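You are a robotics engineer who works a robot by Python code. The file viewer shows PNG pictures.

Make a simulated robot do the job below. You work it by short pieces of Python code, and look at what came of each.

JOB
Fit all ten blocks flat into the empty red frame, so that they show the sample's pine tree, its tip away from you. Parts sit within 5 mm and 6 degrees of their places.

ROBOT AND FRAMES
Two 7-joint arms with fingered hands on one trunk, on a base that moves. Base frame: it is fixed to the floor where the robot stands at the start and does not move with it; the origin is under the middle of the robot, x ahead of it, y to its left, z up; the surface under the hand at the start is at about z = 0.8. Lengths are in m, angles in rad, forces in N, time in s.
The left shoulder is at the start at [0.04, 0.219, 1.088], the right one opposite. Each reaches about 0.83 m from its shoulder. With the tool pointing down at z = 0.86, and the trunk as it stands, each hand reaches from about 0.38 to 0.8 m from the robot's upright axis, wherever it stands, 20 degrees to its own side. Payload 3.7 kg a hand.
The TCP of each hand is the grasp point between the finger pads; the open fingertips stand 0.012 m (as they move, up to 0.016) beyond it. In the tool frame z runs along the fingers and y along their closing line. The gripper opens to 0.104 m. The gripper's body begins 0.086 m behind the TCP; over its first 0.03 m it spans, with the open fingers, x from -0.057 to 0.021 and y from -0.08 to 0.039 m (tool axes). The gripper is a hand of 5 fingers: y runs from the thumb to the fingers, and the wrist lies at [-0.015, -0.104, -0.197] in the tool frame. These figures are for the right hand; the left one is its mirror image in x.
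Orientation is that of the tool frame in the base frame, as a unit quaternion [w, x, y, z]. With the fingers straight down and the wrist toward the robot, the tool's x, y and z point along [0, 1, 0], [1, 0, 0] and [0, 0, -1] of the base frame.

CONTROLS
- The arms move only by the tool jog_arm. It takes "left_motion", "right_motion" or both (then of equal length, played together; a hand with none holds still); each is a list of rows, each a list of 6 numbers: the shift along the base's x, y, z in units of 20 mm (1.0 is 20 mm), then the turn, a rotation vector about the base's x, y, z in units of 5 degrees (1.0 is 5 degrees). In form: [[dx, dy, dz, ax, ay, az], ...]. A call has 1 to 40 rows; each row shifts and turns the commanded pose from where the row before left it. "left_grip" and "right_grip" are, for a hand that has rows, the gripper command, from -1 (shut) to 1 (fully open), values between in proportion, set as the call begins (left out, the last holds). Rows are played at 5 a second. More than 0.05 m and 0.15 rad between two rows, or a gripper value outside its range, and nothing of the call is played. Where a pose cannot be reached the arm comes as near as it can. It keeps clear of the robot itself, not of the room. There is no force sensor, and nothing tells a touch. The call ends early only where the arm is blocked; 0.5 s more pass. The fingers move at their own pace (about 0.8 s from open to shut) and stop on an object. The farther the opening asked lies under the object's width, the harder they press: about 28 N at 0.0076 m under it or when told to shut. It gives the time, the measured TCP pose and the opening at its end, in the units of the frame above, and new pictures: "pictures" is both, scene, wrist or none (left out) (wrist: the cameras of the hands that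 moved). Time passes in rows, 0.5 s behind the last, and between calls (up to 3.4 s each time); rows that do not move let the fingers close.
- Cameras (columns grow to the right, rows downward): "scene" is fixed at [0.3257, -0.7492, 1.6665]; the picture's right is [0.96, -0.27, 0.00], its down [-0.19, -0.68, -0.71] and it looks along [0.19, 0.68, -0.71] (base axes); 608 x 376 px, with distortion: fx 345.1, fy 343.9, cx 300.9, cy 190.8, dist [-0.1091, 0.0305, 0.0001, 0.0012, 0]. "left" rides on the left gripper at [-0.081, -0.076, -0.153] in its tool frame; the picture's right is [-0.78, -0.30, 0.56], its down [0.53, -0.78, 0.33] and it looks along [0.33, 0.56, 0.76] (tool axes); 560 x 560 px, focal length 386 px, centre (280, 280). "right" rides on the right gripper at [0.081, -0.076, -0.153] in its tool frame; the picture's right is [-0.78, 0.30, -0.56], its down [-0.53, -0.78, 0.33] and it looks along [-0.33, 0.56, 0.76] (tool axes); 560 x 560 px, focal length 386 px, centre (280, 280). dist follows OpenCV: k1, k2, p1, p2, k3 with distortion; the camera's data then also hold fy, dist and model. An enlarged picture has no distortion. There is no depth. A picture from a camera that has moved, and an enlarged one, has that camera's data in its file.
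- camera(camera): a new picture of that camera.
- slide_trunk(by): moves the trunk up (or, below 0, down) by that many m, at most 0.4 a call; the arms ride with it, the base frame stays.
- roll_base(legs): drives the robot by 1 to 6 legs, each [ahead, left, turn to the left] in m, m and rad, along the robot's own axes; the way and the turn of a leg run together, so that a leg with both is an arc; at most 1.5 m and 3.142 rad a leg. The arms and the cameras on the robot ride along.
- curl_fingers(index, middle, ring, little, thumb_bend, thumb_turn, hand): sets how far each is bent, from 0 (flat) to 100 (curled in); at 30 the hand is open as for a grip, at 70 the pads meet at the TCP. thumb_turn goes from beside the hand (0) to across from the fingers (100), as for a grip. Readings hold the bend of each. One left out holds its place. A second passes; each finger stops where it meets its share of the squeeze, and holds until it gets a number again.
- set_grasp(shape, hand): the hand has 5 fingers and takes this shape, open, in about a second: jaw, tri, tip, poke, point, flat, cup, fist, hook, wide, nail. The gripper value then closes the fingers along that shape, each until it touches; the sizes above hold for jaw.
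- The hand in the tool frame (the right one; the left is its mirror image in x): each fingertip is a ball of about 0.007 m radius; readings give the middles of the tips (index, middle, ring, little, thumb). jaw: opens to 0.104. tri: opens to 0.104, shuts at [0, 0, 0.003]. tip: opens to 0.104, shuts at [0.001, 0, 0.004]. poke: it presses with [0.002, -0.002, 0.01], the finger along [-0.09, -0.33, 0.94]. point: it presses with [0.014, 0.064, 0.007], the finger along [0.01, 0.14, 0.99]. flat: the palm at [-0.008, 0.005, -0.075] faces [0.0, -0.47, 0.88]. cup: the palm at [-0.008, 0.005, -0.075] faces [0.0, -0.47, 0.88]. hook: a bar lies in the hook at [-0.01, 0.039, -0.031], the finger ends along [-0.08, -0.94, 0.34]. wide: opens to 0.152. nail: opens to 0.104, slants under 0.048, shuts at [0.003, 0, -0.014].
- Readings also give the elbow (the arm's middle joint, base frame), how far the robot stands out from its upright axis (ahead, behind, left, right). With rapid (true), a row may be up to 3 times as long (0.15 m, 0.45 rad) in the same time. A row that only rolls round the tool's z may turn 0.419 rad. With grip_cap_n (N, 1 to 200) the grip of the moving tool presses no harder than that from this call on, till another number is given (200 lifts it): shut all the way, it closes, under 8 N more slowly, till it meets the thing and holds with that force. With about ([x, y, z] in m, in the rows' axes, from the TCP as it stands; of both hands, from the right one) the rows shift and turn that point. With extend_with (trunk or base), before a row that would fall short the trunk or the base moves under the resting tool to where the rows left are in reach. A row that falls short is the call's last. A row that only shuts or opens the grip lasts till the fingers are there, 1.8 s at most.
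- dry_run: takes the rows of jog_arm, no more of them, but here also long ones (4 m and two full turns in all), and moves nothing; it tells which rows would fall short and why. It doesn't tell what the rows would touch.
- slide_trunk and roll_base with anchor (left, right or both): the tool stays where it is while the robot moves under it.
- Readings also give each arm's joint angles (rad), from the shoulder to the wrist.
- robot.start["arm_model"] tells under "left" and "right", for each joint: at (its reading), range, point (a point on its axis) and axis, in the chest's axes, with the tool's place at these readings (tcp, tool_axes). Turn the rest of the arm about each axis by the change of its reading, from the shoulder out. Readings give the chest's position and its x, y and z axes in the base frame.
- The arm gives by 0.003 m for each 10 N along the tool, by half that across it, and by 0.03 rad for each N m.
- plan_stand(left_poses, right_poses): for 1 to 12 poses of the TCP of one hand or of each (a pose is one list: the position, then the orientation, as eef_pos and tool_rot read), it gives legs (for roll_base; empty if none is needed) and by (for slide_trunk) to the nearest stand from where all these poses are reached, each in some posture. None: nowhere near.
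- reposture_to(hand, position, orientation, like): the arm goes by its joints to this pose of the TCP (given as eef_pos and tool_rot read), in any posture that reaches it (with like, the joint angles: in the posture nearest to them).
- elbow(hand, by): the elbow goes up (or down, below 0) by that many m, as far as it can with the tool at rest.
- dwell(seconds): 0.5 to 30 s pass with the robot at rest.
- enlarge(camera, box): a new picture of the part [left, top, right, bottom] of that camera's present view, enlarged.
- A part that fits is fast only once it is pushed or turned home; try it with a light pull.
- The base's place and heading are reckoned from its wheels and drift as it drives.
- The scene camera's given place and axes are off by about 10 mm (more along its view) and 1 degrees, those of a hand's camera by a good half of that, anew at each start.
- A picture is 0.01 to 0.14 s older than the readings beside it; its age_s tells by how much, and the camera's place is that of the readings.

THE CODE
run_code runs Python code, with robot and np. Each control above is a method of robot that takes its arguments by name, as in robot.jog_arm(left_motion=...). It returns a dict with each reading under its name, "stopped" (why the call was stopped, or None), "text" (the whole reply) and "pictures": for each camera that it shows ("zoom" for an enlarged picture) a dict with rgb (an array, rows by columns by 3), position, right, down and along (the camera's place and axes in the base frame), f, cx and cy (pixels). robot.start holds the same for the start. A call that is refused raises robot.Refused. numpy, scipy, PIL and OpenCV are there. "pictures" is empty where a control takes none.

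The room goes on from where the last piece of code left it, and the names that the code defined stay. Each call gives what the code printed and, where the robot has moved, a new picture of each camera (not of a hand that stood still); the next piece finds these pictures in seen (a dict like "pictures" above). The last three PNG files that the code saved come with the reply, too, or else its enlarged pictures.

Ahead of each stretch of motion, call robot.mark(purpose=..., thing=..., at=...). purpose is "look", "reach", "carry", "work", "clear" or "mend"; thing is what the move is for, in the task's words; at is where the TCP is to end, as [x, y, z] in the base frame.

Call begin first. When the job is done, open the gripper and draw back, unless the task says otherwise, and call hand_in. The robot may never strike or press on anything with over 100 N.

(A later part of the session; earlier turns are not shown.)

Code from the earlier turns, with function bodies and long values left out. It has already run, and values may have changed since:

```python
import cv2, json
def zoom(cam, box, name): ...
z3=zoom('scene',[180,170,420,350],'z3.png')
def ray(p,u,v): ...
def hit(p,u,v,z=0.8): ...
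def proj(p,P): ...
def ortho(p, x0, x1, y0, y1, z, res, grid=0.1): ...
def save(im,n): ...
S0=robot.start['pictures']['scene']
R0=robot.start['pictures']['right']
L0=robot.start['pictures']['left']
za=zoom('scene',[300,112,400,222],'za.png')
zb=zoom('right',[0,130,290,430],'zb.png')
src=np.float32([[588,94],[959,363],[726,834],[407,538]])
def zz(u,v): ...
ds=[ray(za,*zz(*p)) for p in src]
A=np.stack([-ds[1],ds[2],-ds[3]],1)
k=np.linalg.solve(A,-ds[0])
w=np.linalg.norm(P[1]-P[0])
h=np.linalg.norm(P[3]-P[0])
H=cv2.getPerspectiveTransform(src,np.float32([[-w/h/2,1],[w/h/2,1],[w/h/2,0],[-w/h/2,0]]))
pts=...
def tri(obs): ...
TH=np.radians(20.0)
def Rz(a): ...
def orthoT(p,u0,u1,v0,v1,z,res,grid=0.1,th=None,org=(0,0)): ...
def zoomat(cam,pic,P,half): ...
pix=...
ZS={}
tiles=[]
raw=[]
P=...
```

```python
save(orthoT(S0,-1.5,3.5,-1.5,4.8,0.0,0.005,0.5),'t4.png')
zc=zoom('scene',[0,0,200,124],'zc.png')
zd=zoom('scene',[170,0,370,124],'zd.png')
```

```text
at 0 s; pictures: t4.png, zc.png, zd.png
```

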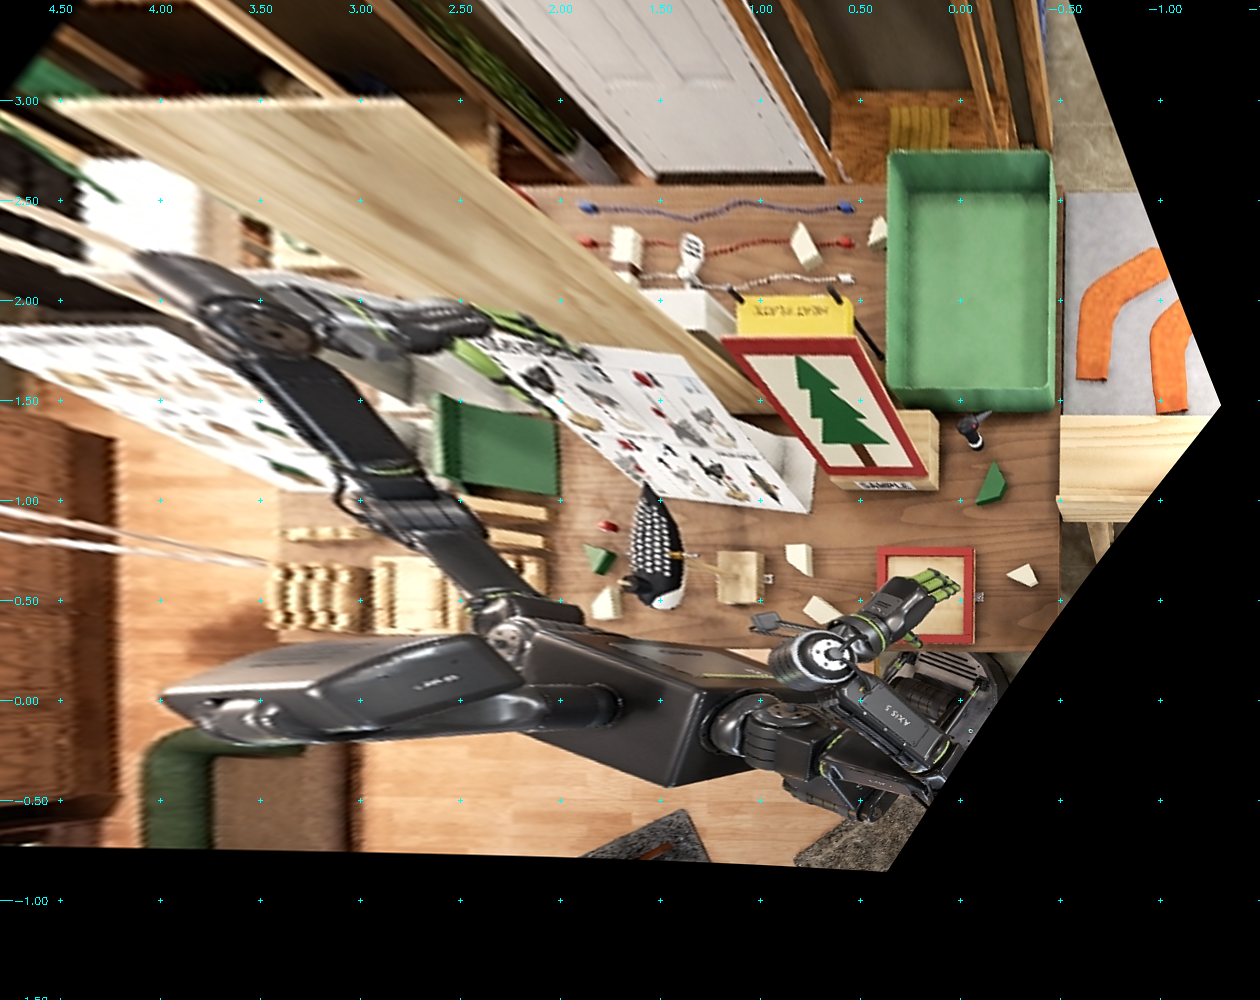

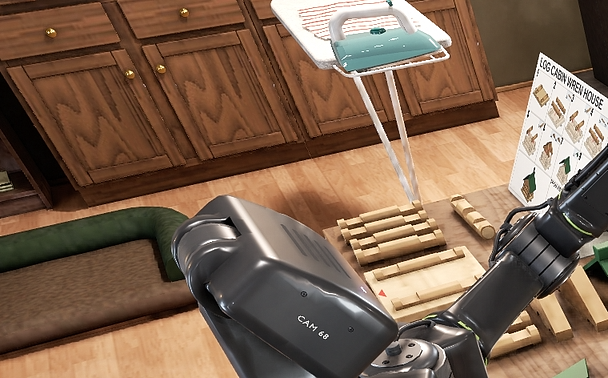

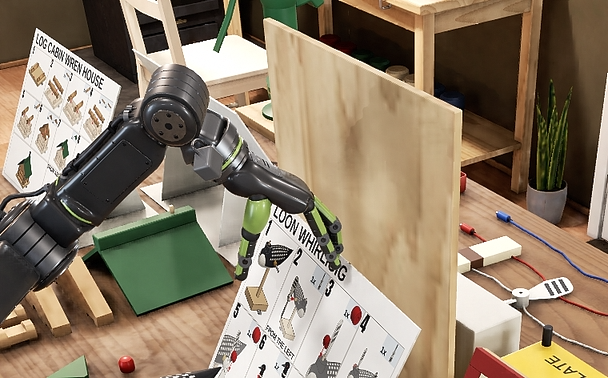

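```python
ze=zoom('scene',[0,150,260,376],'ze.png')
zf=zoom('scene',[225,265,335,335],'zf.png')
zg=zoom('scene',[235,212,335,275],'zg.png')
```

```text
at 0 s; pictures: ze.png, zf.png, zg.png
```

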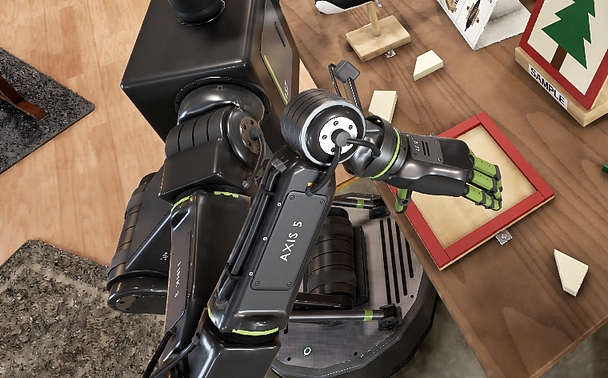

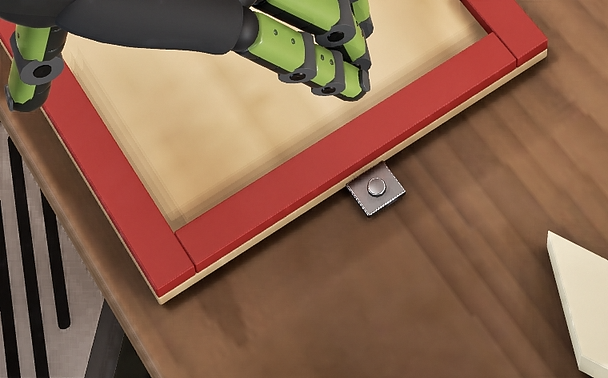

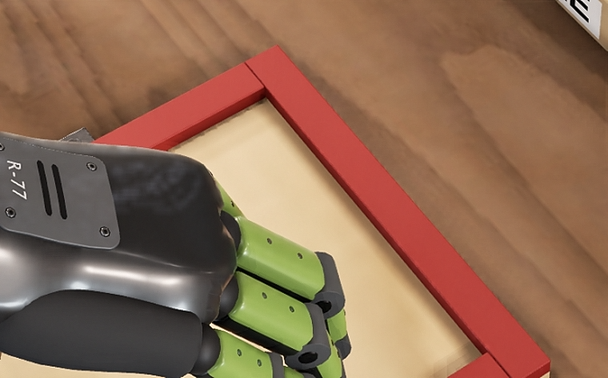

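```python
save(orthoT(R0,-0.3,2.0,-2.6,0.0,0.78,0.003,0.2),'t5.png')
zh=zoom('right',[280,0,560,280],'zh.png')
save(orthoT(R0,-0.5,3.5,-4.5,0.0,0.0,0.005,0.5),'t6.png')
```

```text
at 0 s; pictures: t5.png, zh.png, t6.png
```

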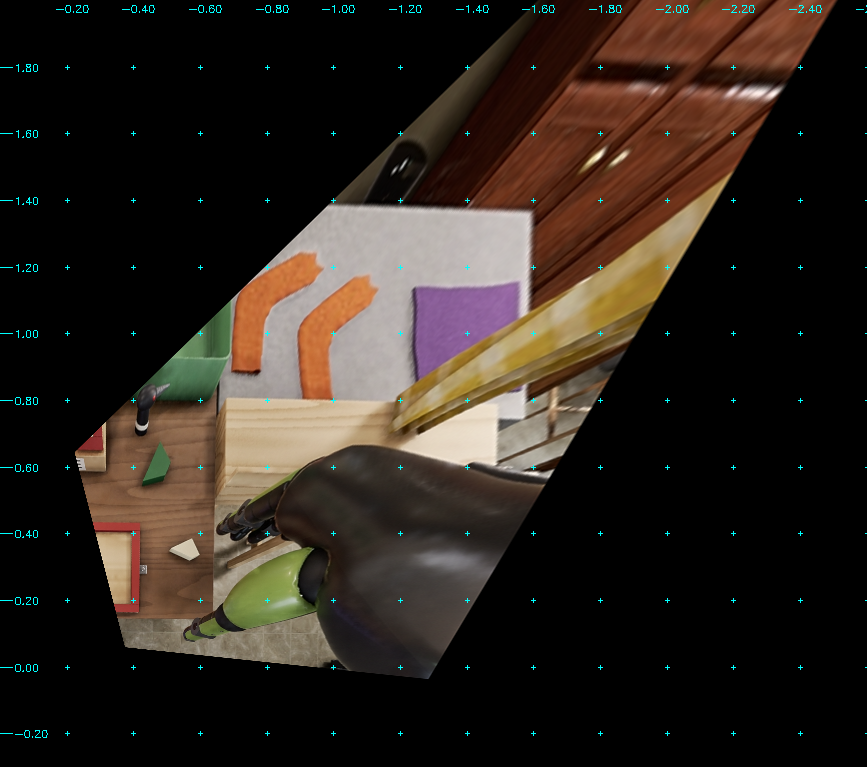

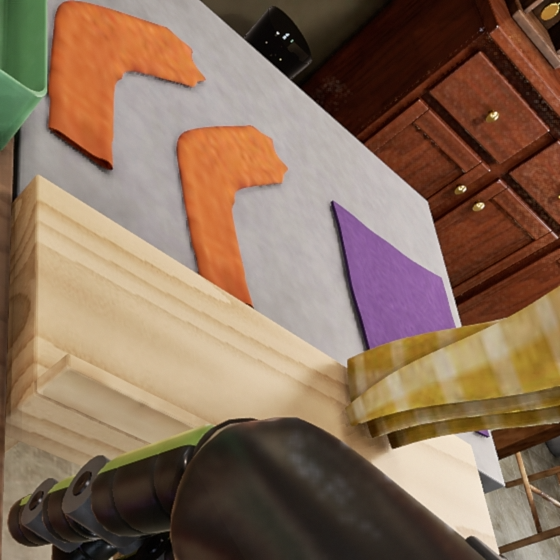

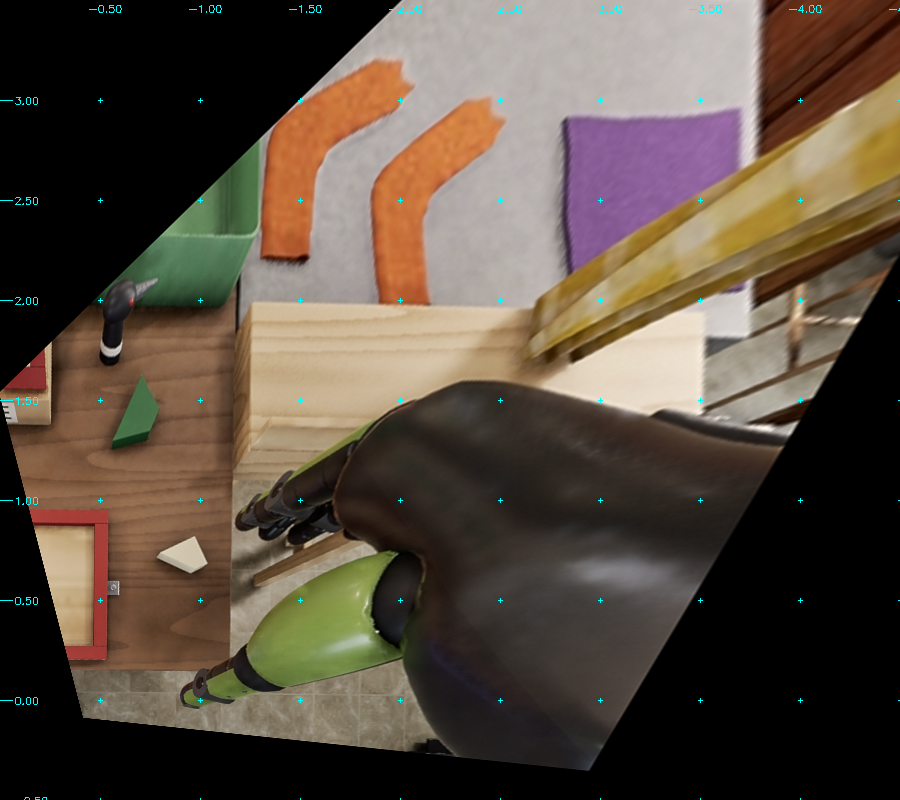

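```python
lib = r'''
import numpy as np, cv2
from scipy.optimize import least_squares
from scipy.spatial.transform import Rotation as Rot
from scipy.ndimage import map_coordinates, gaussian_filter
def q2R(q): return Rot.from_quat([q[1],q[2],q[3],q[0]]).as_matrix()
def R2q(R):
    q=Rot.from_matrix(R).as_quat(); return [float(q[3]),float(q[0]),float(q[1]),float(q[2])]
def camR(p): return np.stack([p['right'],p['down'],p['along']],1)
def corr(p,c):
    """camera with correction c: shift (3, camera axes) and rotation vector (3, camera axes)"""
    R=camR(p); U,_,V=np.linalg.svd(R); R=U@V
    q=dict(p); q['position']=p['position']+R@np.asarray(c[:3]); R2=R@Rot.from_rotvec(c[3:6]).as_matrix()
    q['right'],q['down'],q['along']=R2.T
    return q
def prism_edges(V0,V1,cam,toponly=False):
    """V0 bottom, V1 top vertices (CCW from above). returns index pairs into vstack(V0,V1)"""
    n=len(V0); E=[]; vis=[]
    up=V1[0]-V0[0]
    for i in range(n):
        j=(i+1)%n; nrm=np.cross(V1[j]-V1[i],up); nrm/=np.linalg.norm(nrm)
        d=cam-V1[i]; vis.append(nrm@d/np.linalg.norm(d))
    for i in range(n):
        j=(i+1)%n
        if not (-0.0<vis[i]<0.12): E.append((n+i,n+j))
        if vis[i]>0.12 and not toponly: E.append((i,j))
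        if not toponly and ((vis[i]>0.12 and vis[i-1]<0) or (vis[i-1]>0.12 and vis[i]<0)): E.append((i,n+i))
    return E
def feat(p):
    if '_f' not in p:
        im=p['rgb'].astype(np.float32)
        p['_f']=np.stack([gaussian_filter(im[...,k],0.7) for k in range(3)],0)
    return p['_f']
def search(p,A,B,rng,step=5,thr=4,mask=None,trim=0.08):
    """A,B pixel ends; returns edge points found near the segment"""
    F=feat(p); h,w=F.shape[1:]
    L=np.linalg.norm(B-A)
    if L<8 or L>5000: return np.zeros((0,2))
    t=(B-A)/L; nn=np.array([-t[1],t[0]])
    m=max(3.,min(trim*L,10))
    ss=np.arange(m,L-m,step)
    if len(ss)==0: return np.zeros((0,2))
    C=A+ss[:,None]*t
    ok=(C[:,0]>rng+3)&(C[:,0]<w-rng-3)&(C[:,1]>rng+3)&(C[:,1]<h-rng-3)
    C=C[ok]
    if mask is not None and len(C): C=C[~mask[C[:,1].astype(int),C[:,0].astype(int)]]
    if len(C)==0: return np.zeros((0,2))
    o=np.arange(-rng-1,rng+1.01,0.25)
    prof=0
    for dt in (-2,-1,0,1,2):
        Q=C[:,None,:]+o[None,:,None]*nn+dt*t
        prof=prof+np.stack([map_coordinates(F[k],[Q[...,1],Q[...,0]],order=1) for k in range(3)],-1)/5
    g=np.linalg.norm(prof[:,4:]-prof[:,:-4],axis=-1); og=o[2:-2]
    out=[]
    for c,gi in zip(C,g):
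        wgt=np.minimum(gi,25)*np.exp(-0.5*(og/(0.9*rng))**2)+1e-3*gi
        pk=[k for k in range(1,len(gi)-1) if gi[k]>=gi[k-1] and gi[k]>gi[k+1] and gi[k]>thr]
        if not pk: continue
        k=max(pk,key=lambda k:wgt[k])
        a=max(k-4,0);b=min(k+5,len(gi)); ww=np.maximum(gi[a:b]-0.6*gi[k],0)
        out.append(c+nn*(ww@og[a:b]/ww.sum()))
    return np.array(out).reshape(-1,2)
def linres(A,B,pts):
    t=(B-A)/np.linalg.norm(B-A); return (pts-A)@np.array([-t[1],t[0]])
'''
open('lib1.py','w').write(lib); exec(lib)
def fit(model,x0,rngs=(8,5,3,2),prior=None,verbose=True,step=5,fs=0.5):
    """model(x)-> list of (pic, cam(corrected), V (n,3), edges or None-function); edges fixed per iteration"""
    x=np.array(x0,float)
    for rng in rngs:
        obs=[]
        for i,(pic,cam,V,ef) in enumerate(model(x)):
            uv=proj(cam,V); dep=(V-cam['position'])@cam['along']
            for a,b in ef(V,cam):
                if dep[a]<0.02 or dep[b]<0.02: continue
                pts=search(pic,uv[a],uv[b],rng,step=step,mask=pic.get('mask'))
                if len(pts)>=2: obs.append((i,a,b,pts))
        def res(x):
            M=model(x); UV=[proj(m[1],m[2]) for m in M]
            r=[linres(UV[i][a],UV[i][b],pts) for i,a,b,pts in obs]
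            r=np.concatenate(r); s=fs*max(1,rng/3)
            r=np.sign(r)*np.sqrt(np.log1p((r/s)**2))
            return np.concatenate([r,prior(x)]) if prior else r
        sol=least_squares(res,x,x_scale='jac',max_nfev=40); x=sol.x
    M=model(x); UV=[proj(m[1],m[2]) for m in M]
    r=np.concatenate([linres(UV[i][a],UV[i][b],pts) for i,a,b,pts in obs])
    if verbose: print('pts',len(r),'median abs px %.2f'%np.median(abs(r)),'inl<1: %.2f'%np.mean(abs(r)<1))
    fit.obs=obs; fit.sol=sol; fit.r=r
    return x
def overlay(items,scale=1,col=(255,0,255)):
    out={}
    for pic,cam,V,ef in items:
        k=id(pic['rgb'])
        if k not in out: out[k]=cv2.resize(pic['rgb'],None,fx=scale,fy=scale,interpolation=cv2.INTER_CUBIC)
        uv=((proj(cam,V)+0.5)*scale-0.5)*16
        for a,b in ef(V,cam):
            if np.abs(uv[[a,b]]).max()<1e6: cv2.line(out[k],tuple(int(t) for t in uv[a]),tuple(int(t) for t in uv[b]),col,1,cv2.LINE_AA,4)
    return list(out.values())
def mosaic(ims,nc=3):
    h=max(i.shape[0] for i in ims); w=max(i.shape[1] for i in ims)
    ims=[np.pad(i,((0,h-i.shape[0]),(0,w-i.shape[1]),(0,0))) for i in ims]
    nc=min(nc,len(ims))
    while len(ims)%nc: ims.append(np.zeros_like(ims[0]))
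    return np.vstack([np.hstack(ims[i:i+nc]) for i in range(0,len(ims),nc)])
def pe(V,cam): n=len(V)//2; return prism_edges(V[:n],V[n:],cam['position'])
def pe_top(V,cam): n=len(V)//2; return prism_edges(V[:n],V[n:],cam['position'],True)
# block outline in own axes: a = "up" of the picture, b = left. origin: middle of the row's height
def outline(kind,h,top,bot):
    if kind=='L':  # square end at b=0, reaching to the right
        return np.array([[h/2,0],[-h/2,0],[-h/2,-bot],[h/2,-top]])
    if kind=='R':
        return np.array([[-h/2,0],[h/2,0],[h/2,top],[-h/2,bot]])
    if top<1e-4: return np.array([[h/2,0],[-h/2,bot/2],[-h/2,-bot/2]])
    return np.array([[h/2,-top/2],[h/2,top/2],[-h/2,bot/2],[-h/2,-bot/2]])
def place(poly,x,y,yaw,z0,t):
    P=np.c_[poly,np.zeros(len(poly))]@Rz(yaw).T+[x,y,z0]
    return np.vstack([P,P+[0,0,t]])
def T2B(u,v): return (Rz(TH)@[u,v,0])[:2]
def tp(tile,px,py):  # tile pixel -> base xy
    P=Rz(TH).T@hit(S0,*pix[tile],0.795); return T2B(P[0]+0.1-(py%400)*0.0005,P[1]+0.1-(px%400)*0.0005)
init=dict(c2=('R',tp('c2',645,187),26,.063,.022),c3=('L',tp('c3',982,135),-88,.079,.04),c5=('R',tp('c5',576,670),-84,.079,.04),
 c7=('R',tp('c7',231,1070),-61,.1,.058),g1=('G',tp('g1',210,184),-113,.042,.12),g6=('G',tp('g6',1008,574),-69,0.0,.084))
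ims=[];est={}
for n,(k,xy,yaw,top,bot) in init.items():
    def model(x): return [(ZS[n],ZS[n],place(outline(k,x[3],x[4] if top else 0,x[5]),x[0],x[1],x[2],0.795-x[6],x[6]),pe)]
    x=fit(model,[*xy,np.radians(yaw+20),0.05,top,bot,0.018],step=3,rngs=(6,4,3,2))
    est[n]=x; print(n,x[:2].round(4),np.degrees(x[2]).round(1),(x[3:]*1000).round(1)); ims+=overlay(model(x))
save(mosaic(ims),'f1.png')
```

```text
pts 176 median abs px 0.10 inl<1: 0.93
c2 [ 0.9568 -0.8313] 45.8 [ 50.8 652.7 610.5  16.6]
pts 138 median abs px 0.04 inl<1: 1.00
c3 [0.3921 0.1839] -67.8 [49.8 80.5 40.2 17.4]
pts 129 median abs px 0.05 inl<1: 1.00
c5 [0.0423 0.5902] -62.2 [48.9 79.9 40.3 17.2]
pts 85 median abs px 0.24 inl<1: 0.73
c7 [ 2.7886 -1.1346] -42.4 [4.61260000e+03 3.60860000e+03 5.97000000e+01 2.06661012e+10]
pts 207 median abs px 0.08 inl<1: 0.96
g1 [ 1.427  -0.2882] -93.3 [  50.  1467.6 1548.3   17.9]
pts 225 median abs px 0.55 inl<1: 0.64
g6 [2.5166 0.9909] -49.9 [2543.4   -0.  4068.4   18.2]
at 0 s; pictures: f1.png
```

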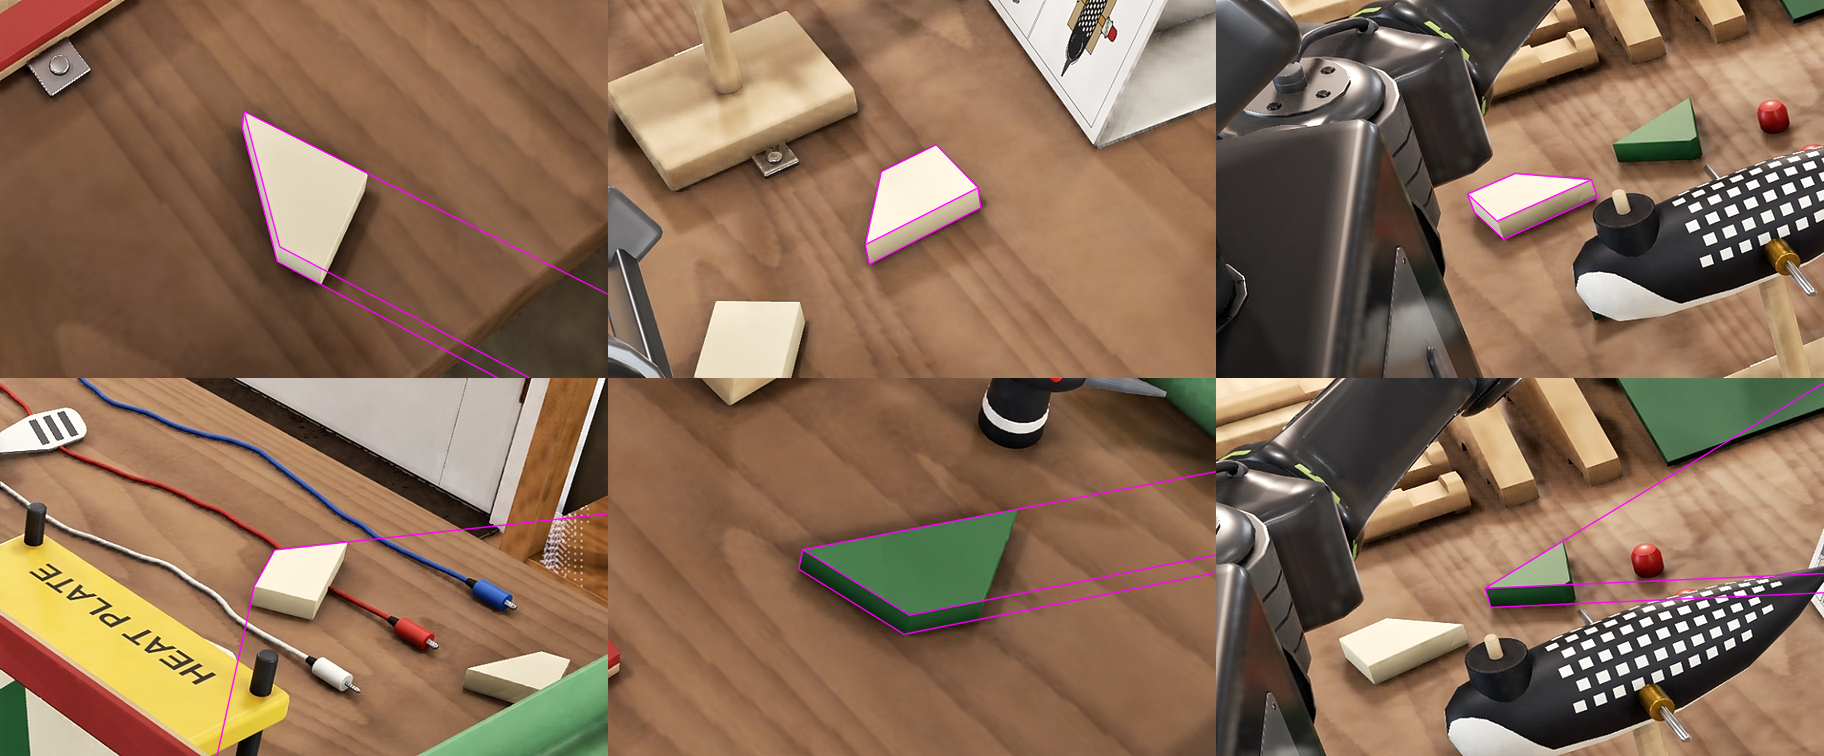

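```python
def prism_edges(V0,V1,cam,toponly=False):
    n=len(V0); E=[]; vis=[]
    up=V1[0]-V0[0]
    for i in range(n):
        j=(i+1)%n; nrm=np.cross(V1[j]-V1[i],up); nrm/=np.linalg.norm(nrm)
        d=cam-V1[i]; vis.append(nrm@d/np.linalg.norm(d))
    for i in range(n):
        j=(i+1)%n
        if toponly or not (0.0<vis[i]<0.12): E.append((n+i,n+j))
        if vis[i]>0 and not toponly: E.append((i,j))
        if not toponly and ((vis[i]>0 and vis[i-1]<=0) or (vis[i-1]>0 and vis[i]<=0)): E.append((i,n+i))
    return E
init['g6']=('G',tp('g6',1004,574),-69,0.005,.084)
init['c7']=('R',tp('c7',231,1070),-63,.1,.06)
ims=[];est={}
for n,(k,xy,yaw,top,bot) in init.items():
    def model(x): return [(ZS[n],ZS[n],place(outline(k,x[3],x[4],x[5]),x[0],x[1],x[2],0.795-x[6],x[6]),pe)]
    x0=np.array([*xy,np.radians(yaw+20),0.05,top,bot,0.0175])
    x=fit(model,x0,step=3,rngs=(6,4,3,2),prior=lambda x:(x-x0)/np.array([.01,.01,.1,.002,.004,.004,.001]))
    est[n]=x; print(n,x[:2].round(4),np.degrees(x[2]).round(1),(x[3:]*1000).round(1)); ims+=overlay(model(x))
save(mosaic(ims),'f1.png')
# frame: inner top rectangle, outer top rectangle
def frameV(x,y,yaw,zt,wu,wv,rail):
    I=np.array([[wu/2,-wv/2],[wu/2,wv/2],[-wu/2,wv/2],[-wu/2,-wv/2]]); O=I+np.sign(I)*rail
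    return np.c_[np.vstack([I,O]),np.zeros(8)]@Rz(yaw).T+[x,y,zt]
def fe(V,cam): return [(0,1),(1,2),(2,3),(3,0),(4,5),(5,6),(6,7),(7,4)]
for nm,pp in dict(zf=[(175,231),(494,33),(160,297),(549,45)],zg=[(266,87),(278,46),(488,352),(550,362)]).items():
    p=globals()[nm]
    print(nm,[(Rz(TH).T@hit(p,u,v,0.7915))[:2].round(4) for u,v in pp])
print([(Rz(TH).T@hit(zb,u,v,0.7915))[:2].round(4) for u,v in [(120,497),(206,145),(160,546),(250,127)]])
```

```text
pts 188 median abs px 0.09 inl<1: 0.99
c2 [ 0.5352 -0.421 ] 45.8 [50.8 64.4 22.3 16.7]
pts 138 median abs px 0.04 inl<1: 1.00
c3 [0.3921 0.1839] -67.8 [49.8 80.5 40.2 17.4]
pts 129 median abs px 0.05 inl<1: 1.00
c5 [0.0423 0.5902] -62.2 [48.9 79.9 40.3 17.2]
pts 99 median abs px 0.06 inl<1: 1.00
c7 [1.1053 0.4047] -42.3 [50.8 98.6 58.9 17.4]
pts 219 median abs px 0.09 inl<1: 1.00
g1 [ 0.7148 -0.247 ] -93.3 [ 50.   40.9 121.6  18. ]
pts 94 median abs px 0.12 inl<1: 1.00
g6 [0.1899 0.6604] -49.6 [50.   5.  83.5 18.2]
zf [array([ 0.1977, -0.3963]), array([ 0.4034, -0.3994]), array([ 0.1739, -0.4223]), array([ 0.4238, -0.4236])]
zg [array([ 0.406 , -0.1935]), array([ 0.4276, -0.1726]), array([ 0.4034, -0.3985]), array([ 0.4247, -0.4208])]
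[array([ 0.1874, -0.3915]), array([ 0.4007, -0.3937]), array([ 0.1653, -0.4146]), array([ 0.424 , -0.4169])]
at 0 s; pictures: f1.png
```

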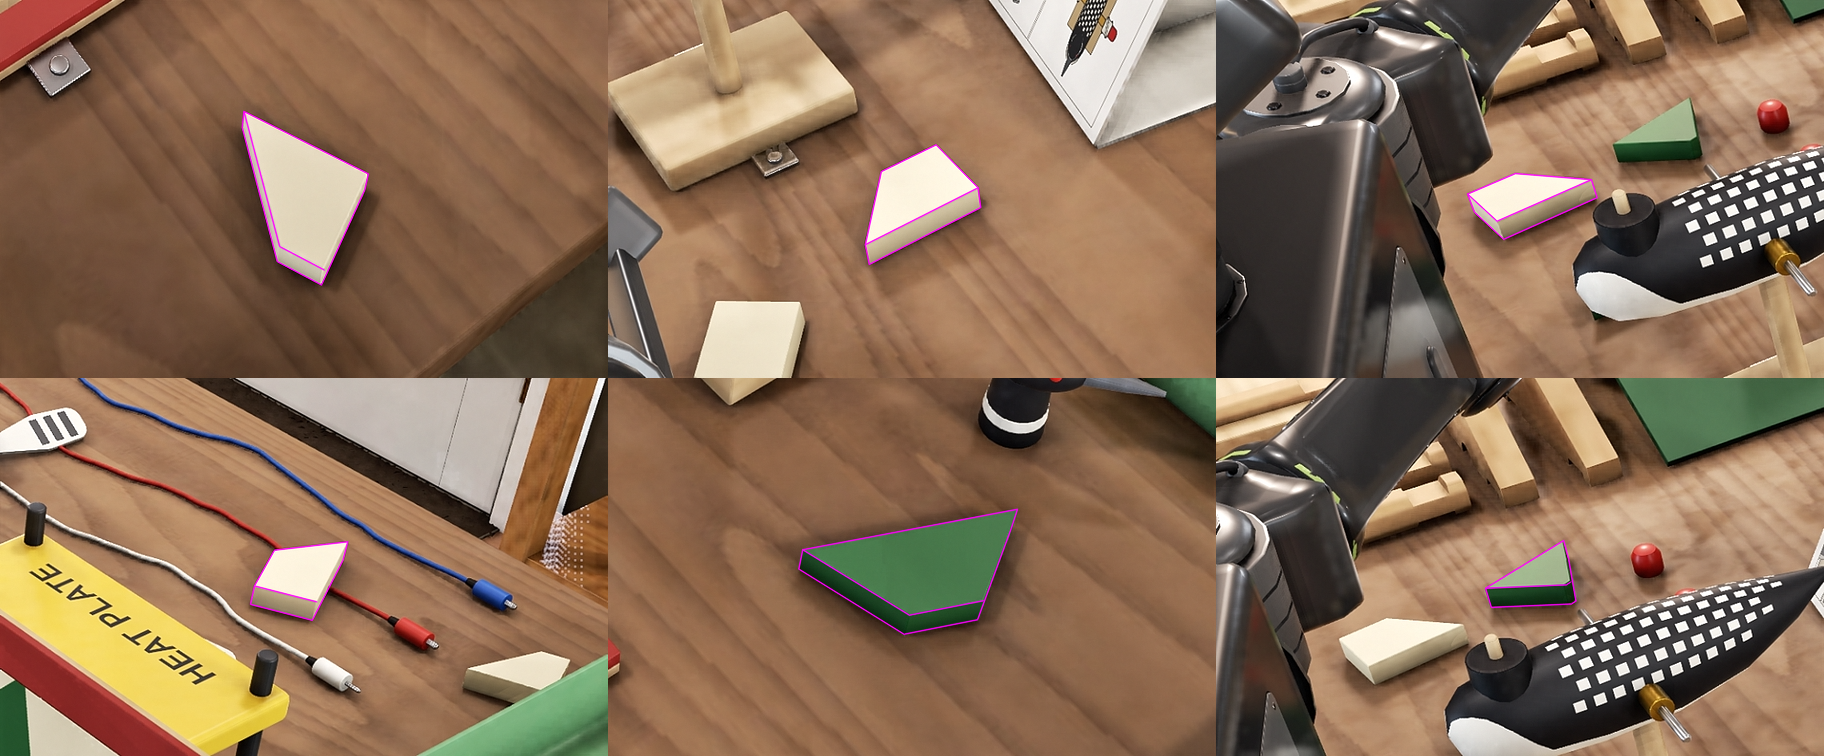

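```python
st=robot.start
def tips_world(r,h):
    R=q2R(r[h+'_tool_rot']); return np.array(r[h+'_eef_pos'])+np.array(r[h+'_fingertips'])@R.T
ims=[]
for h,P in (('right',R0),('left',L0)):
    W=tips_world(st,h)
    for k in (0,4):
        z=zoomat(h,P,W[k],55)
        im=z['rgb'].copy()
        for w in W:
            u,v=proj(z,w); d=(w-z['position'])@z['along']
            cv2.circle(im,(int(u),int(v)),int(0.007*z['f']/d),(255,0,255),1); cv2.circle(im,(int(u),int(v)),2,(255,0,255),-1)
        ims.append(im)
    R=q2R(st[h+'_tool_rot']); print(h,R.T@(P['position']-st[h+'_eef_pos']), (R.T@camR(P)).T.round(4))
    print(st[h+'_eef_pos'],st[h+'_tool_rot'])
save(mosaic(ims,2),'f2.png')
ims=[]
for h in ('right','left'):
    W=tips_world(st,h)
    z=zoomat('scene',S0,st[h+'_eef_pos'],32); im=cv2.resize(z['rgb'],None,fx=1.5,fy=1.5)
    for w in W:
        u,v=proj(z,w)*1.5; d=(w-z['position'])@z['along']
        cv2.circle(im,(int(u),int(v)),int(1.5*0.007*z['f']/d),(255,0,255),1)
    ims.append(im)
save(mosaic(ims,2),'f3.png')
r=robot.camera(camera='right'); print(r['text']); print({a:b for a,b in r['pictures']['right'].items() if a!='rgb'}, r.keys())
```

```text
right [ 0.08281753 -0.07598247 -0.15379064] [[-0.7755  0.2979 -0.5567]
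 [-0.5355 -0.7776  0.3298]
 [-0.3345  0.5538  0.7625]]
[0.3297, -0.3642, 1.0647] [0.0, 0.707, 0.707, 0.001]
left [-0.0805 -0.0769 -0.1536] [[-0.7762 -0.2957  0.5567]
 [ 0.5344 -0.777   0.3325]
 [ 0.3344  0.5556  0.7612]]
[0.4871, 0.3795, 1.0814] [0.0, 0.707, 0.707, 0.0]
taken
{'position': array([ 0.2535, -0.2816,  1.2185]), 'right': array([ 0.2971, -0.7763,  0.556 ]), 'down': array([-0.7771, -0.535 , -0.3317]), 'along': array([ 0.5549, -0.3334, -0.7622]), 'f': 386.4, 'cx': 280.0, 'cy': 280.0, 'age_s': 0.02} dict_keys(['stopped', 'text', 'taken', 'pictures'])
at 0 s; pictures: f2.png, f3.png
```

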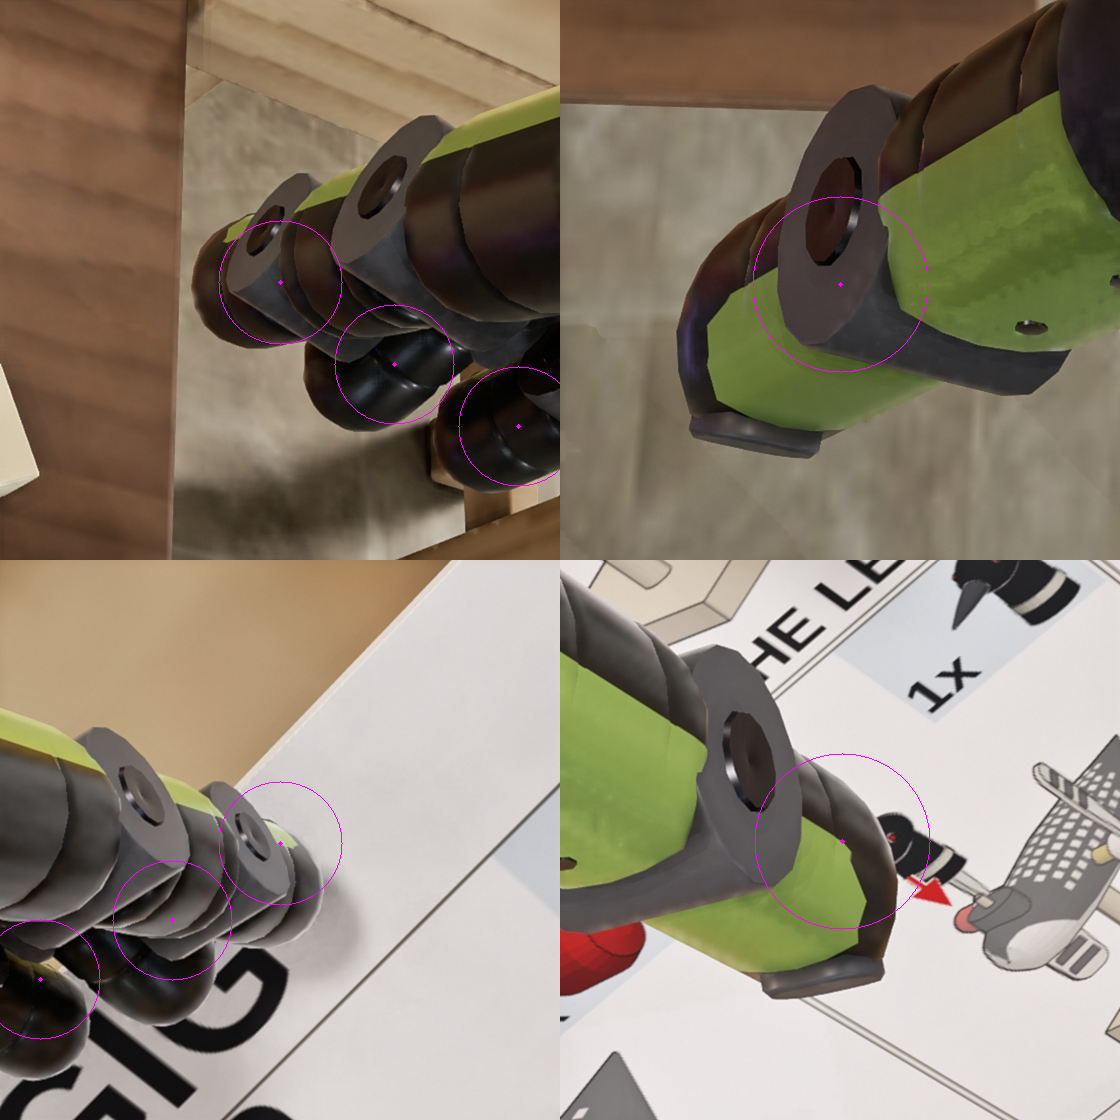

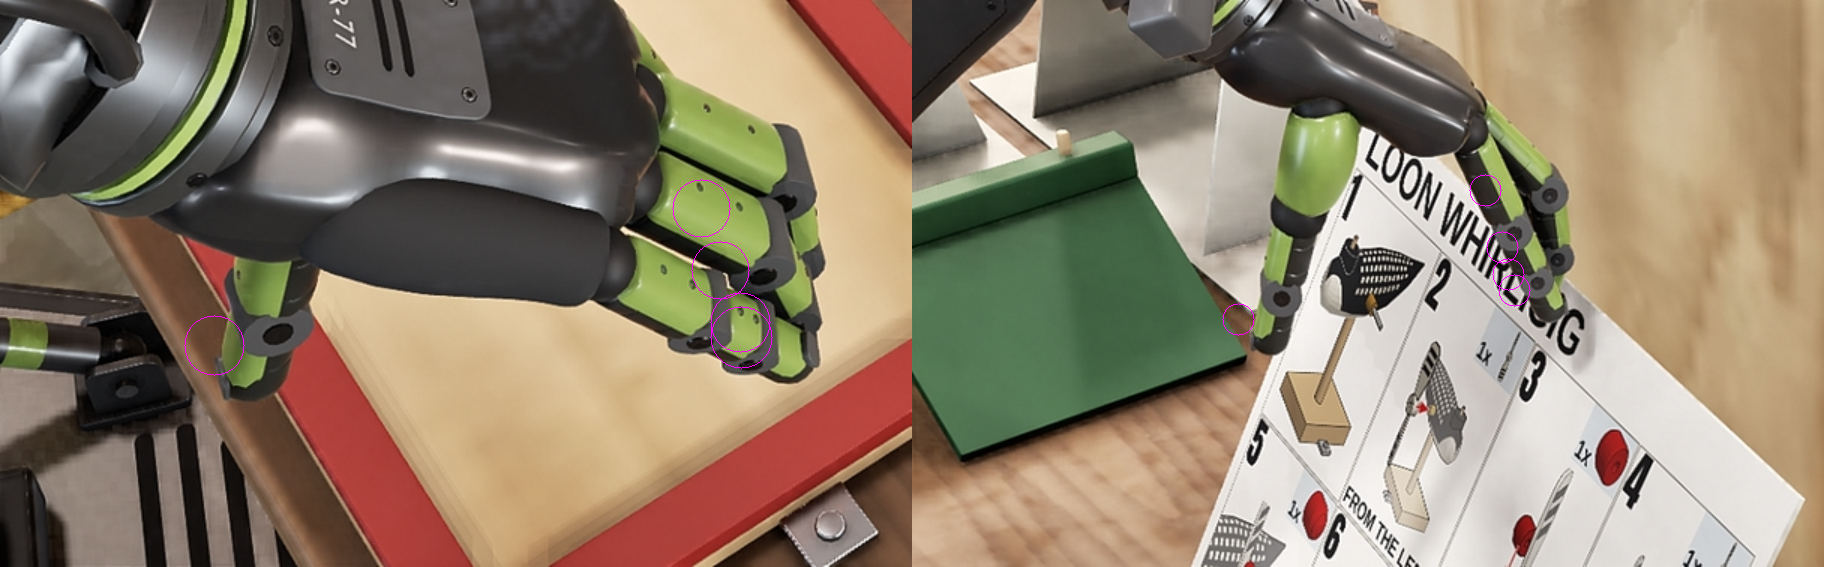

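```python
AM={h:{k:np.array(v) for k,v in robot.start['arm_model'][h].items()} for h in ('left','right')}
def rod(a,t):
    K=np.array([[0,-a[2],a[1]],[a[2],0,-a[0]],[-a[1],a[0],0]]); return np.eye(3)+np.sin(t)*K+(1-np.cos(t))*K@K
def fk(h,q,full=False):
    m=AM[h]; R=np.eye(3); p=np.zeros(3); pts=[]; axs=[]
    for i in range(7):
        a=m['axis'][i]/np.linalg.norm(m['axis'][i]); c=m['point'][i]
        pts.append(R@c+p); axs.append(R@a)
        Ri=rod(a,q[i]-m['at'][i]); p=p+R@(c-Ri@c); R=R@Ri
    P=R@m['tcp']+p; RR=R@m['tool_axes'].T
    return (P,RR,np.array(pts),np.array(axs)) if full else (P,RR)
RD=np.array([[0,1,0],[1,0,0],[0,0,-1.]]).T
def Rtool(yaw,pitch=0,roll=0):  # pitch>0: fingers swing forward
    return Rz(yaw)@rod([0,1,0],-pitch)@rod([1,0,0],roll)@RD
def ik(h,P,R,q0,it=80,margin=0.05):
    m=AM[h]; q=np.array(q0,float); lo=m['range'][:,0]+margin; hi=m['range'][:,1]-margin
    for k in range(it):
        p,r,pts,axs=fk(h,q,True)
        e=np.r_[P-p,0.3*Rot.from_matrix(R@r.T).as_rotvec()]
        if np.linalg.norm(e)<2e-4: break
        J=np.r_[np.cross(axs,p-pts).T,0.3*axs.T]
        free=np.ones(7,bool)
        for _ in range(3):
            Jf=J*free; dq=Jf.T@np.linalg.solve(Jf@Jf.T+1e-4*np.eye(6),e)
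            bad=free&(((q<=lo+1e-6)&(dq<0))|((q>=hi-1e-6)&(dq>0)))
            if not bad.any(): break
            free&=~bad
        dq*=min(1,0.25/max(abs(dq).max(),1e-9)); q=np.clip(q+dq,lo,hi)
    return q,np.linalg.norm(e),pts
q0=np.array(st['left_joint angles'])
for zc in (1.087,1.2):
  print('chest z',zc)
  for x in (0.4,0.5,0.6):
    for y in (-0.15,0.0,0.15,0.3,0.45):
        ok=[]
        for sgn in (-1,1):
            q=q0.copy(); last=None
            for yaw in range(0,190,10):
                q,e,pts=ik('left',np.array([x,y,0.80-zc]),Rtool(np.radians(sgn*yaw)),q)
                if e>1e-3: 
                    if last is not None: break
                else: last=sgn*yaw; el=pts[3]
            ok.append(last)
        q,e,pts=ik('left',np.array([x,y,0.80-zc]),Rtool(0),q0)
        print(x,y,ok,q.round(2),(pts[3]+[0,0,zc]).round(2))
```

```text
chest z 1.087
0.4 -0.15 [-160, 30] [ 1.19 -0.14 -1.54  1.64  0.55 -1.76  1.65] [0.33 0.16 0.97]
0.4 0.0 [-180, 70] [ 1.1   0.33 -1.45  2.1   0.51 -1.79  1.56] [0.31 0.3  0.95]
0.4 0.15 [-180, 80] [ 0.96  0.86 -1.27  2.34  0.54 -1.57  1.34] [0.22 0.45 0.97]
0.4 0.3 [-180, 100] [ 0.85  1.4  -1.15  2.29  0.71 -1.06  1.08] [0.1  0.53 1.04]
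0.4 0.45 [-180, 140] [ 0.86  1.68 -1.23  1.99  1.13 -0.62  0.56] [0.03 0.54 1.1 ]
0.5 -0.15 [-120, 30] [ 1.23 -0.15 -1.45  1.3   0.56 -1.53  1.41] [0.33 0.15 0.99]
0.5 0.0 [-170, 120] [ 1.15  0.31 -1.37  1.76  0.55 -1.57  1.34] [0.32 0.3  0.97]
0.5 0.15 [-180, 120] [ 1.05  0.75 -1.23  1.97  0.63 -1.41  1.15] [0.26 0.42 0.97]
0.5 0.3 [-180, 140] [ 0.95  1.13 -1.11  1.93  0.82 -1.1   0.86] [0.17 0.5  1.01]
0.5 0.45 [-110, 180] [ 0.9   1.36 -1.08  1.66  1.19 -0.81  0.38] [0.11 0.53 1.04]
0.6 -0.15 [-70, 0] [ 1.29 -0.31 -1.37  0.73  0.61 -1.23  1.12] [0.32 0.1  1.01]
0.6 0.0 [-100, 70] [ 1.21  0.19 -1.31  1.31  0.61 -1.34  1.1 ] [0.34 0.26 0.98]
0.6 0.15 [-100, 100] [ 1.13  0.58 -1.21  1.53  0.7  -1.25  0.93] [0.29 0.38 0.98]
0.6 0.3 [-90, 120] [ 1.07  0.87 -1.1   1.5   0.89 -1.07  0.63] [0.24 0.45 0.99]
0.6 0.45 [-50, 110] [ 1.05  1.01 -1.02  1.2   1.2  -0.92  0.14] [0.2  0.48 1.01]
chest z 1.2
0.4 -0.15 [-150, 30] [ 0.94 -0.13 -1.62  1.46  0.3  -1.57  1.62] [0.29 0.16 1.02]
0.4 0.0 [-180, 80] [ 0.85  0.34 -1.51  1.91  0.22 -1.58  1.52] [0.27 0.31 1.  ]
0.4 0.15 [-180, 90] [ 0.72  0.82 -1.35  2.13  0.23 -1.34  1.36] [0.19 0.44 1.03]
0.4 0.3 [-180, 110] [ 0.64  1.26 -1.27  2.09  0.37 -0.88  1.24] [0.11 0.52 1.11]
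0.4 0.45 [-170, 150] [ 0.71  1.5  -1.37  1.81  0.73 -0.41  0.87] [0.07 0.53 1.17]
0.5 -0.15 [-100, 20] [ 1.01 -0.19 -1.51  1.09  0.37 -1.32  1.42] [0.3  0.14 1.04]
0.5 0.0 [-140, 100] [ 0.94  0.28 -1.42  1.58  0.34 -1.36  1.34] [0.29 0.29 1.02]
0.5 0.15 [-180, 120] [ 0.84  0.69 -1.29  1.79  0.4  -1.19  1.18] [0.23 0.41 1.03]
0.5 0.3 [-170, 140] [ 0.77  1.03 -1.19  1.75  0.59 -0.87  0.95] [0.17 0.48 1.08]
0.5 0.45 [-80, 150] [ 0.76  1.23 -1.19  1.48  1.06 -0.56  0.44] [0.13 0.51 1.12]
0.6 -0.15 [-40, None] [ 1.15 -0.35 -1.57  0.54  0.61 -0.96  1.2 ] [0.3  0.09 1.08]
0.6 0.0 [-80, 50] [ 1.03  0.13 -1.35  1.11  0.46 -1.12  1.12] [0.31 0.24 1.04]
0.6 0.15 [-90, 90] [ 0.96  0.51 -1.25  1.35  0.54 -1.03  0.96] [0.28 0.36 1.04]
0.6 0.3 [-70, 100] [ 0.91  0.78 -1.16  1.31  0.77 -0.83  0.66] [0.23 0.43 1.06]
0.6 0.45 [-30, 100] [ 0.91  0.89 -1.09  0.98  1.24 -0.67  0.05] [0.21 0.46 1.08]
at 0 s; pictures: none, as the robot has not moved
```

```python
def B2T(P): return Rz(TH).T@np.r_[P[:2],0]
QS={'left':np.array([1.1,0.6,-1.25,1.9,0.6,-1.4,1.2]),'right':np.array([1.1,0.6,-1.25,1.9,0.6,-1.4,1.2])}
# right arm seed: solve mirrored pose
q,e,_=ik('right',np.array([0.5,-0.15,-0.287]),Rtool(0),st['right_joint angles'],200); print(q.round(2),e); QS['right']=q
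def reach(h,stand,uv,yaw,z=0.80,zc=1.087,margin=0.12):
    su,sv,sh=stand
    P=Rz(-sh)@np.array([uv[0]-su,uv[1]-sv,0])+[0,0,z-zc]; y=yaw-sh
    q=QS[h]; n=max(1,int(abs(y)/0.5))
    for k in range(1,n+1):
        q,e,pts=ik(h,P,Rtool(y*k/n),q,40,margin)
    return e<1e-3,q,(Rz(sh)@pts.T).T+[su,sv,zc]
d=np.radians
tasks=[('c4','left',(0.255,-0.035),-36),('L1','left',(0.378,-0.233),0),('T','left',(0.378,-0.296),0),('c3','left',(0.405,0.038),-88),('L2','left',(0.327,-0.222),0),
('R2','left',(0.327,-0.37),0),('G3','left',(0.276,-0.296),0),('c2','right',(0.35,-0.565),26),('R3','right',(0.276,-0.382),0),
('g1L','left',(0.587,-0.476),-113),('g1Rrev','right',(0.587,-0.476),67),('G2rev','right',(0.327,-0.296),180),('g1R','right',(0.587,-0.476),-113)]
for sh in (0,-20,-35):
  for su in (-0.05,-0.12,-0.18):
    for sv in (-0.05,-0.15,-0.25):
        print(sh,su,sv,'no:',[n for n,h,uv,y in tasks if not reach(h,(su,sv,d(sh)),uv,d(y))[0]])
```

```text
[-1.1   2.52  0.69  2.03  0.83 -0.79  1.78] 0.026268919811273612
0 -0.05 -0.05 no: ['c4', 'T', 'R2', 'G3', 'R3', 'g1L', 'g1Rrev', 'G2rev', 'g1R']
0 -0.05 -0.15 no: ['c4', 'R2', 'R3', 'g1L', 'g1Rrev', 'G2rev', 'g1R']
0 -0.05 -0.25 no: ['c4', 'R3', 'g1L', 'g1Rrev', 'G2rev', 'g1R']
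0 -0.12 -0.05 no: ['T', 'R2', 'G3', 'g1L', 'g1Rrev', 'G2rev', 'g1R']
0 -0.12 -0.15 no: ['R2', 'g1L', 'g1Rrev', 'G2rev', 'g1R']
0 -0.12 -0.25 no: ['R3', 'g1L', 'g1Rrev', 'G2rev', 'g1R']
0 -0.18 -0.05 no: ['L1', 'T', 'R2', 'G3', 'c2', 'g1L', 'g1Rrev', 'G2rev', 'g1R']
0 -0.18 -0.15 no: ['R2', 'g1L', 'g1Rrev', 'G2rev', 'g1R']
0 -0.18 -0.25 no: ['R3', 'g1L', 'g1Rrev', 'G2rev', 'g1R']
-20 -0.05 -0.05 no: ['c4', 'R2', 'c2', 'g1L', 'g1Rrev', 'G2rev', 'g1R']
-20 -0.05 -0.15 no: ['c4', 'R3', 'g1L', 'g1Rrev', 'G2rev', 'g1R']
-20 -0.05 -0.25 no: ['c4', 'L2', 'c2', 'R3', 'g1L', 'g1Rrev', 'G2rev', 'g1R']
-20 -0.12 -0.05 no: ['c4', 'R2', 'c2', 'R3', 'g1L', 'g1Rrev', 'G2rev', 'g1R']
-20 -0.12 -0.15 no: ['c4', 'c2', 'R3', 'g1L', 'g1Rrev', 'G2rev', 'g1R']
-20 -0.12 -0.25 no: ['c4', 'c2', 'R3', 'g1L', 'g1Rrev', 'G2rev', 'g1R']
-20 -0.18 -0.05 no: ['R2', 'c2', 'R3', 'g1L', 'g1Rrev', 'G2rev', 'g1R']
-20 -0.18 -0.15 no: ['c2', 'R3', 'g1L', 'g1Rrev', 'G2rev', 'g1R']
-20 -0.18 -0.25 no: ['c2', 'R3', 'g1L', 'g1Rrev', 'G2rev', 'g1R']
-35 -0.05 -0.05 no: ['c4', 'c2', 'R3', 'g1L', 'g1Rrev', 'G2rev', 'g1R']
-35 -0.05 -0.15 no: ['c4', 'L2', 'c2', 'R3', 'g1L', 'g1Rrev', 'G2rev', 'g1R']
-35 -0.05 -0.25 no: ['c4', 'L1', 'L2', 'G3', 'c2', 'R3', 'g1L', 'g1Rrev', 'G2rev', 'g1R']
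-35 -0.12 -0.05 no: ['c4', 'c2', 'R3', 'g1L', 'g1Rrev', 'G2rev', 'g1R']
-35 -0.12 -0.15 no: ['c4', 'c2', 'R3', 'g1L', 'g1Rrev', 'G2rev', 'g1R']
-35 -0.12 -0.25 no: ['c4', 'L2', 'G3', 'c2', 'R3', 'g1L', 'g1Rrev', 'G2rev', 'g1R']
-35 -0.18 -0.05 no: ['c4', 'c2', 'R3', 'g1L', 'g1Rrev', 'G2rev', 'g1R']
-35 -0.18 -0.15 no: ['c4', 'c2', 'R3', 'g1L', 'g1Rrev', 'G2rev', 'g1R']
-35 -0.18 -0.25 no: ['c4', 'c2', 'R3', 'g1L', 'g1Rrev', 'G2rev', 'g1R']
at 0 s; pictures: none, as the robot has not moved
```

```python
QS['right']=QS['left'].copy()
for sh in (10,0,-20,-35):
  for su in (-0.02,-0.08,-0.15):
    for sv in (-0.15,-0.25,-0.35):
        print(sh,su,sv,'no:',[n for n,h,uv,y in tasks if not reach(h,(su,sv,d(sh)),uv,d(y))[0]])
```

```text
10 -0.02 -0.15 no: ['c4', 'T', 'R2', 'G3', 'R3', 'g1L']
10 -0.02 -0.25 no: ['c4', 'R3', 'g1L']
10 -0.02 -0.35 no: ['c2', 'R3', 'g1L']
10 -0.08 -0.15 no: ['T', 'R2', 'G3', 'R3', 'g1L', 'g1R']
10 -0.08 -0.25 no: ['R3', 'g1L', 'g1R']
10 -0.08 -0.35 no: ['R3', 'g1L', 'g1R']
10 -0.15 -0.15 no: ['T', 'R2', 'G3', 'g1L', 'g1Rrev', 'g1R']
10 -0.15 -0.25 no: ['g1L', 'g1Rrev', 'g1R']
10 -0.15 -0.35 no: ['c3', 'g1L', 'g1Rrev', 'g1R']
0 -0.02 -0.15 no: ['c4', 'R2', 'R3', 'g1L']
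0 -0.02 -0.25 no: ['c4', 'R3', 'g1L']
0 -0.02 -0.35 no: ['c4', 'L2', 'G3', 'R3', 'g1L', 'g1R']
0 -0.08 -0.15 no: ['c4', 'R2', 'R3', 'g1L', 'g1Rrev', 'g1R']
0 -0.08 -0.25 no: ['c4', 'R3', 'g1L', 'g1Rrev', 'g1R']
0 -0.08 -0.35 no: ['g1L', 'g1R']
0 -0.15 -0.15 no: ['R2', 'g1L', 'g1Rrev', 'g1R']
0 -0.15 -0.25 no: ['g1L', 'g1Rrev', 'g1R']
0 -0.15 -0.35 no: ['g1L', 'g1Rrev', 'G2rev', 'g1R']
-20 -0.02 -0.15 no: ['c4', 'R3', 'g1L', 'g1Rrev', 'g1R']
-20 -0.02 -0.25 no: ['c4', 'L1', 'L2', 'G3', 'R3', 'g1L', 'g1Rrev', 'g1R']
-20 -0.02 -0.35 no: ['c4', 'L1', 'T', 'L2', 'R2', 'G3', 'g1Rrev', 'G2rev', 'g1R']
-20 -0.08 -0.15 no: ['c4', 'g1L', 'g1Rrev', 'g1R']
-20 -0.08 -0.25 no: ['c4', 'L2', 'g1L', 'g1Rrev', 'G2rev', 'g1R']
-20 -0.08 -0.35 no: ['L2', 'G3', 'g1L', 'g1Rrev', 'G2rev', 'g1R']
-20 -0.15 -0.15 no: ['c4', 'g1L', 'g1Rrev', 'G2rev', 'g1R']
-20 -0.15 -0.25 no: ['c4', 'g1L', 'g1Rrev', 'G2rev', 'g1R']
-20 -0.15 -0.35 no: ['G3', 'g1L', 'g1Rrev', 'G2rev', 'g1R']
-35 -0.02 -0.15 no: ['c4', 'L2', 'g1L', 'g1Rrev', 'g1R']
-35 -0.02 -0.25 no: ['c4', 'L1', 'T', 'L2', 'G3', 'g1Rrev', 'G2rev', 'g1R']
-35 -0.02 -0.35 no: ['c4', 'L1', 'T', 'L2', 'R2', 'G3', 'g1Rrev', 'G2rev', 'g1R']
-35 -0.08 -0.15 no: ['c4', 'g1L', 'g1Rrev', 'G2rev', 'g1R']
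-35 -0.08 -0.25 no: ['c4', 'L1', 'L2', 'G3', 'g1L', 'g1Rrev', 'G2rev', 'g1R']
-35 -0.08 -0.35 no: ['L1', 'T', 'L2', 'R2', 'G3', 'g1Rrev', 'G2rev', 'g1R']
-35 -0.15 -0.15 no: ['c4', 'g1L', 'g1Rrev', 'G2rev', 'g1R']
-35 -0.15 -0.25 no: ['c4', 'L2', 'g1L', 'g1Rrev', 'G2rev', 'g1R']
-35 -0.15 -0.35 no: ['L2', 'G3', 'g1L', 'g1Rrev', 'G2rev', 'g1R']
at 0 s; pictures: none, as the robot has not moved
```

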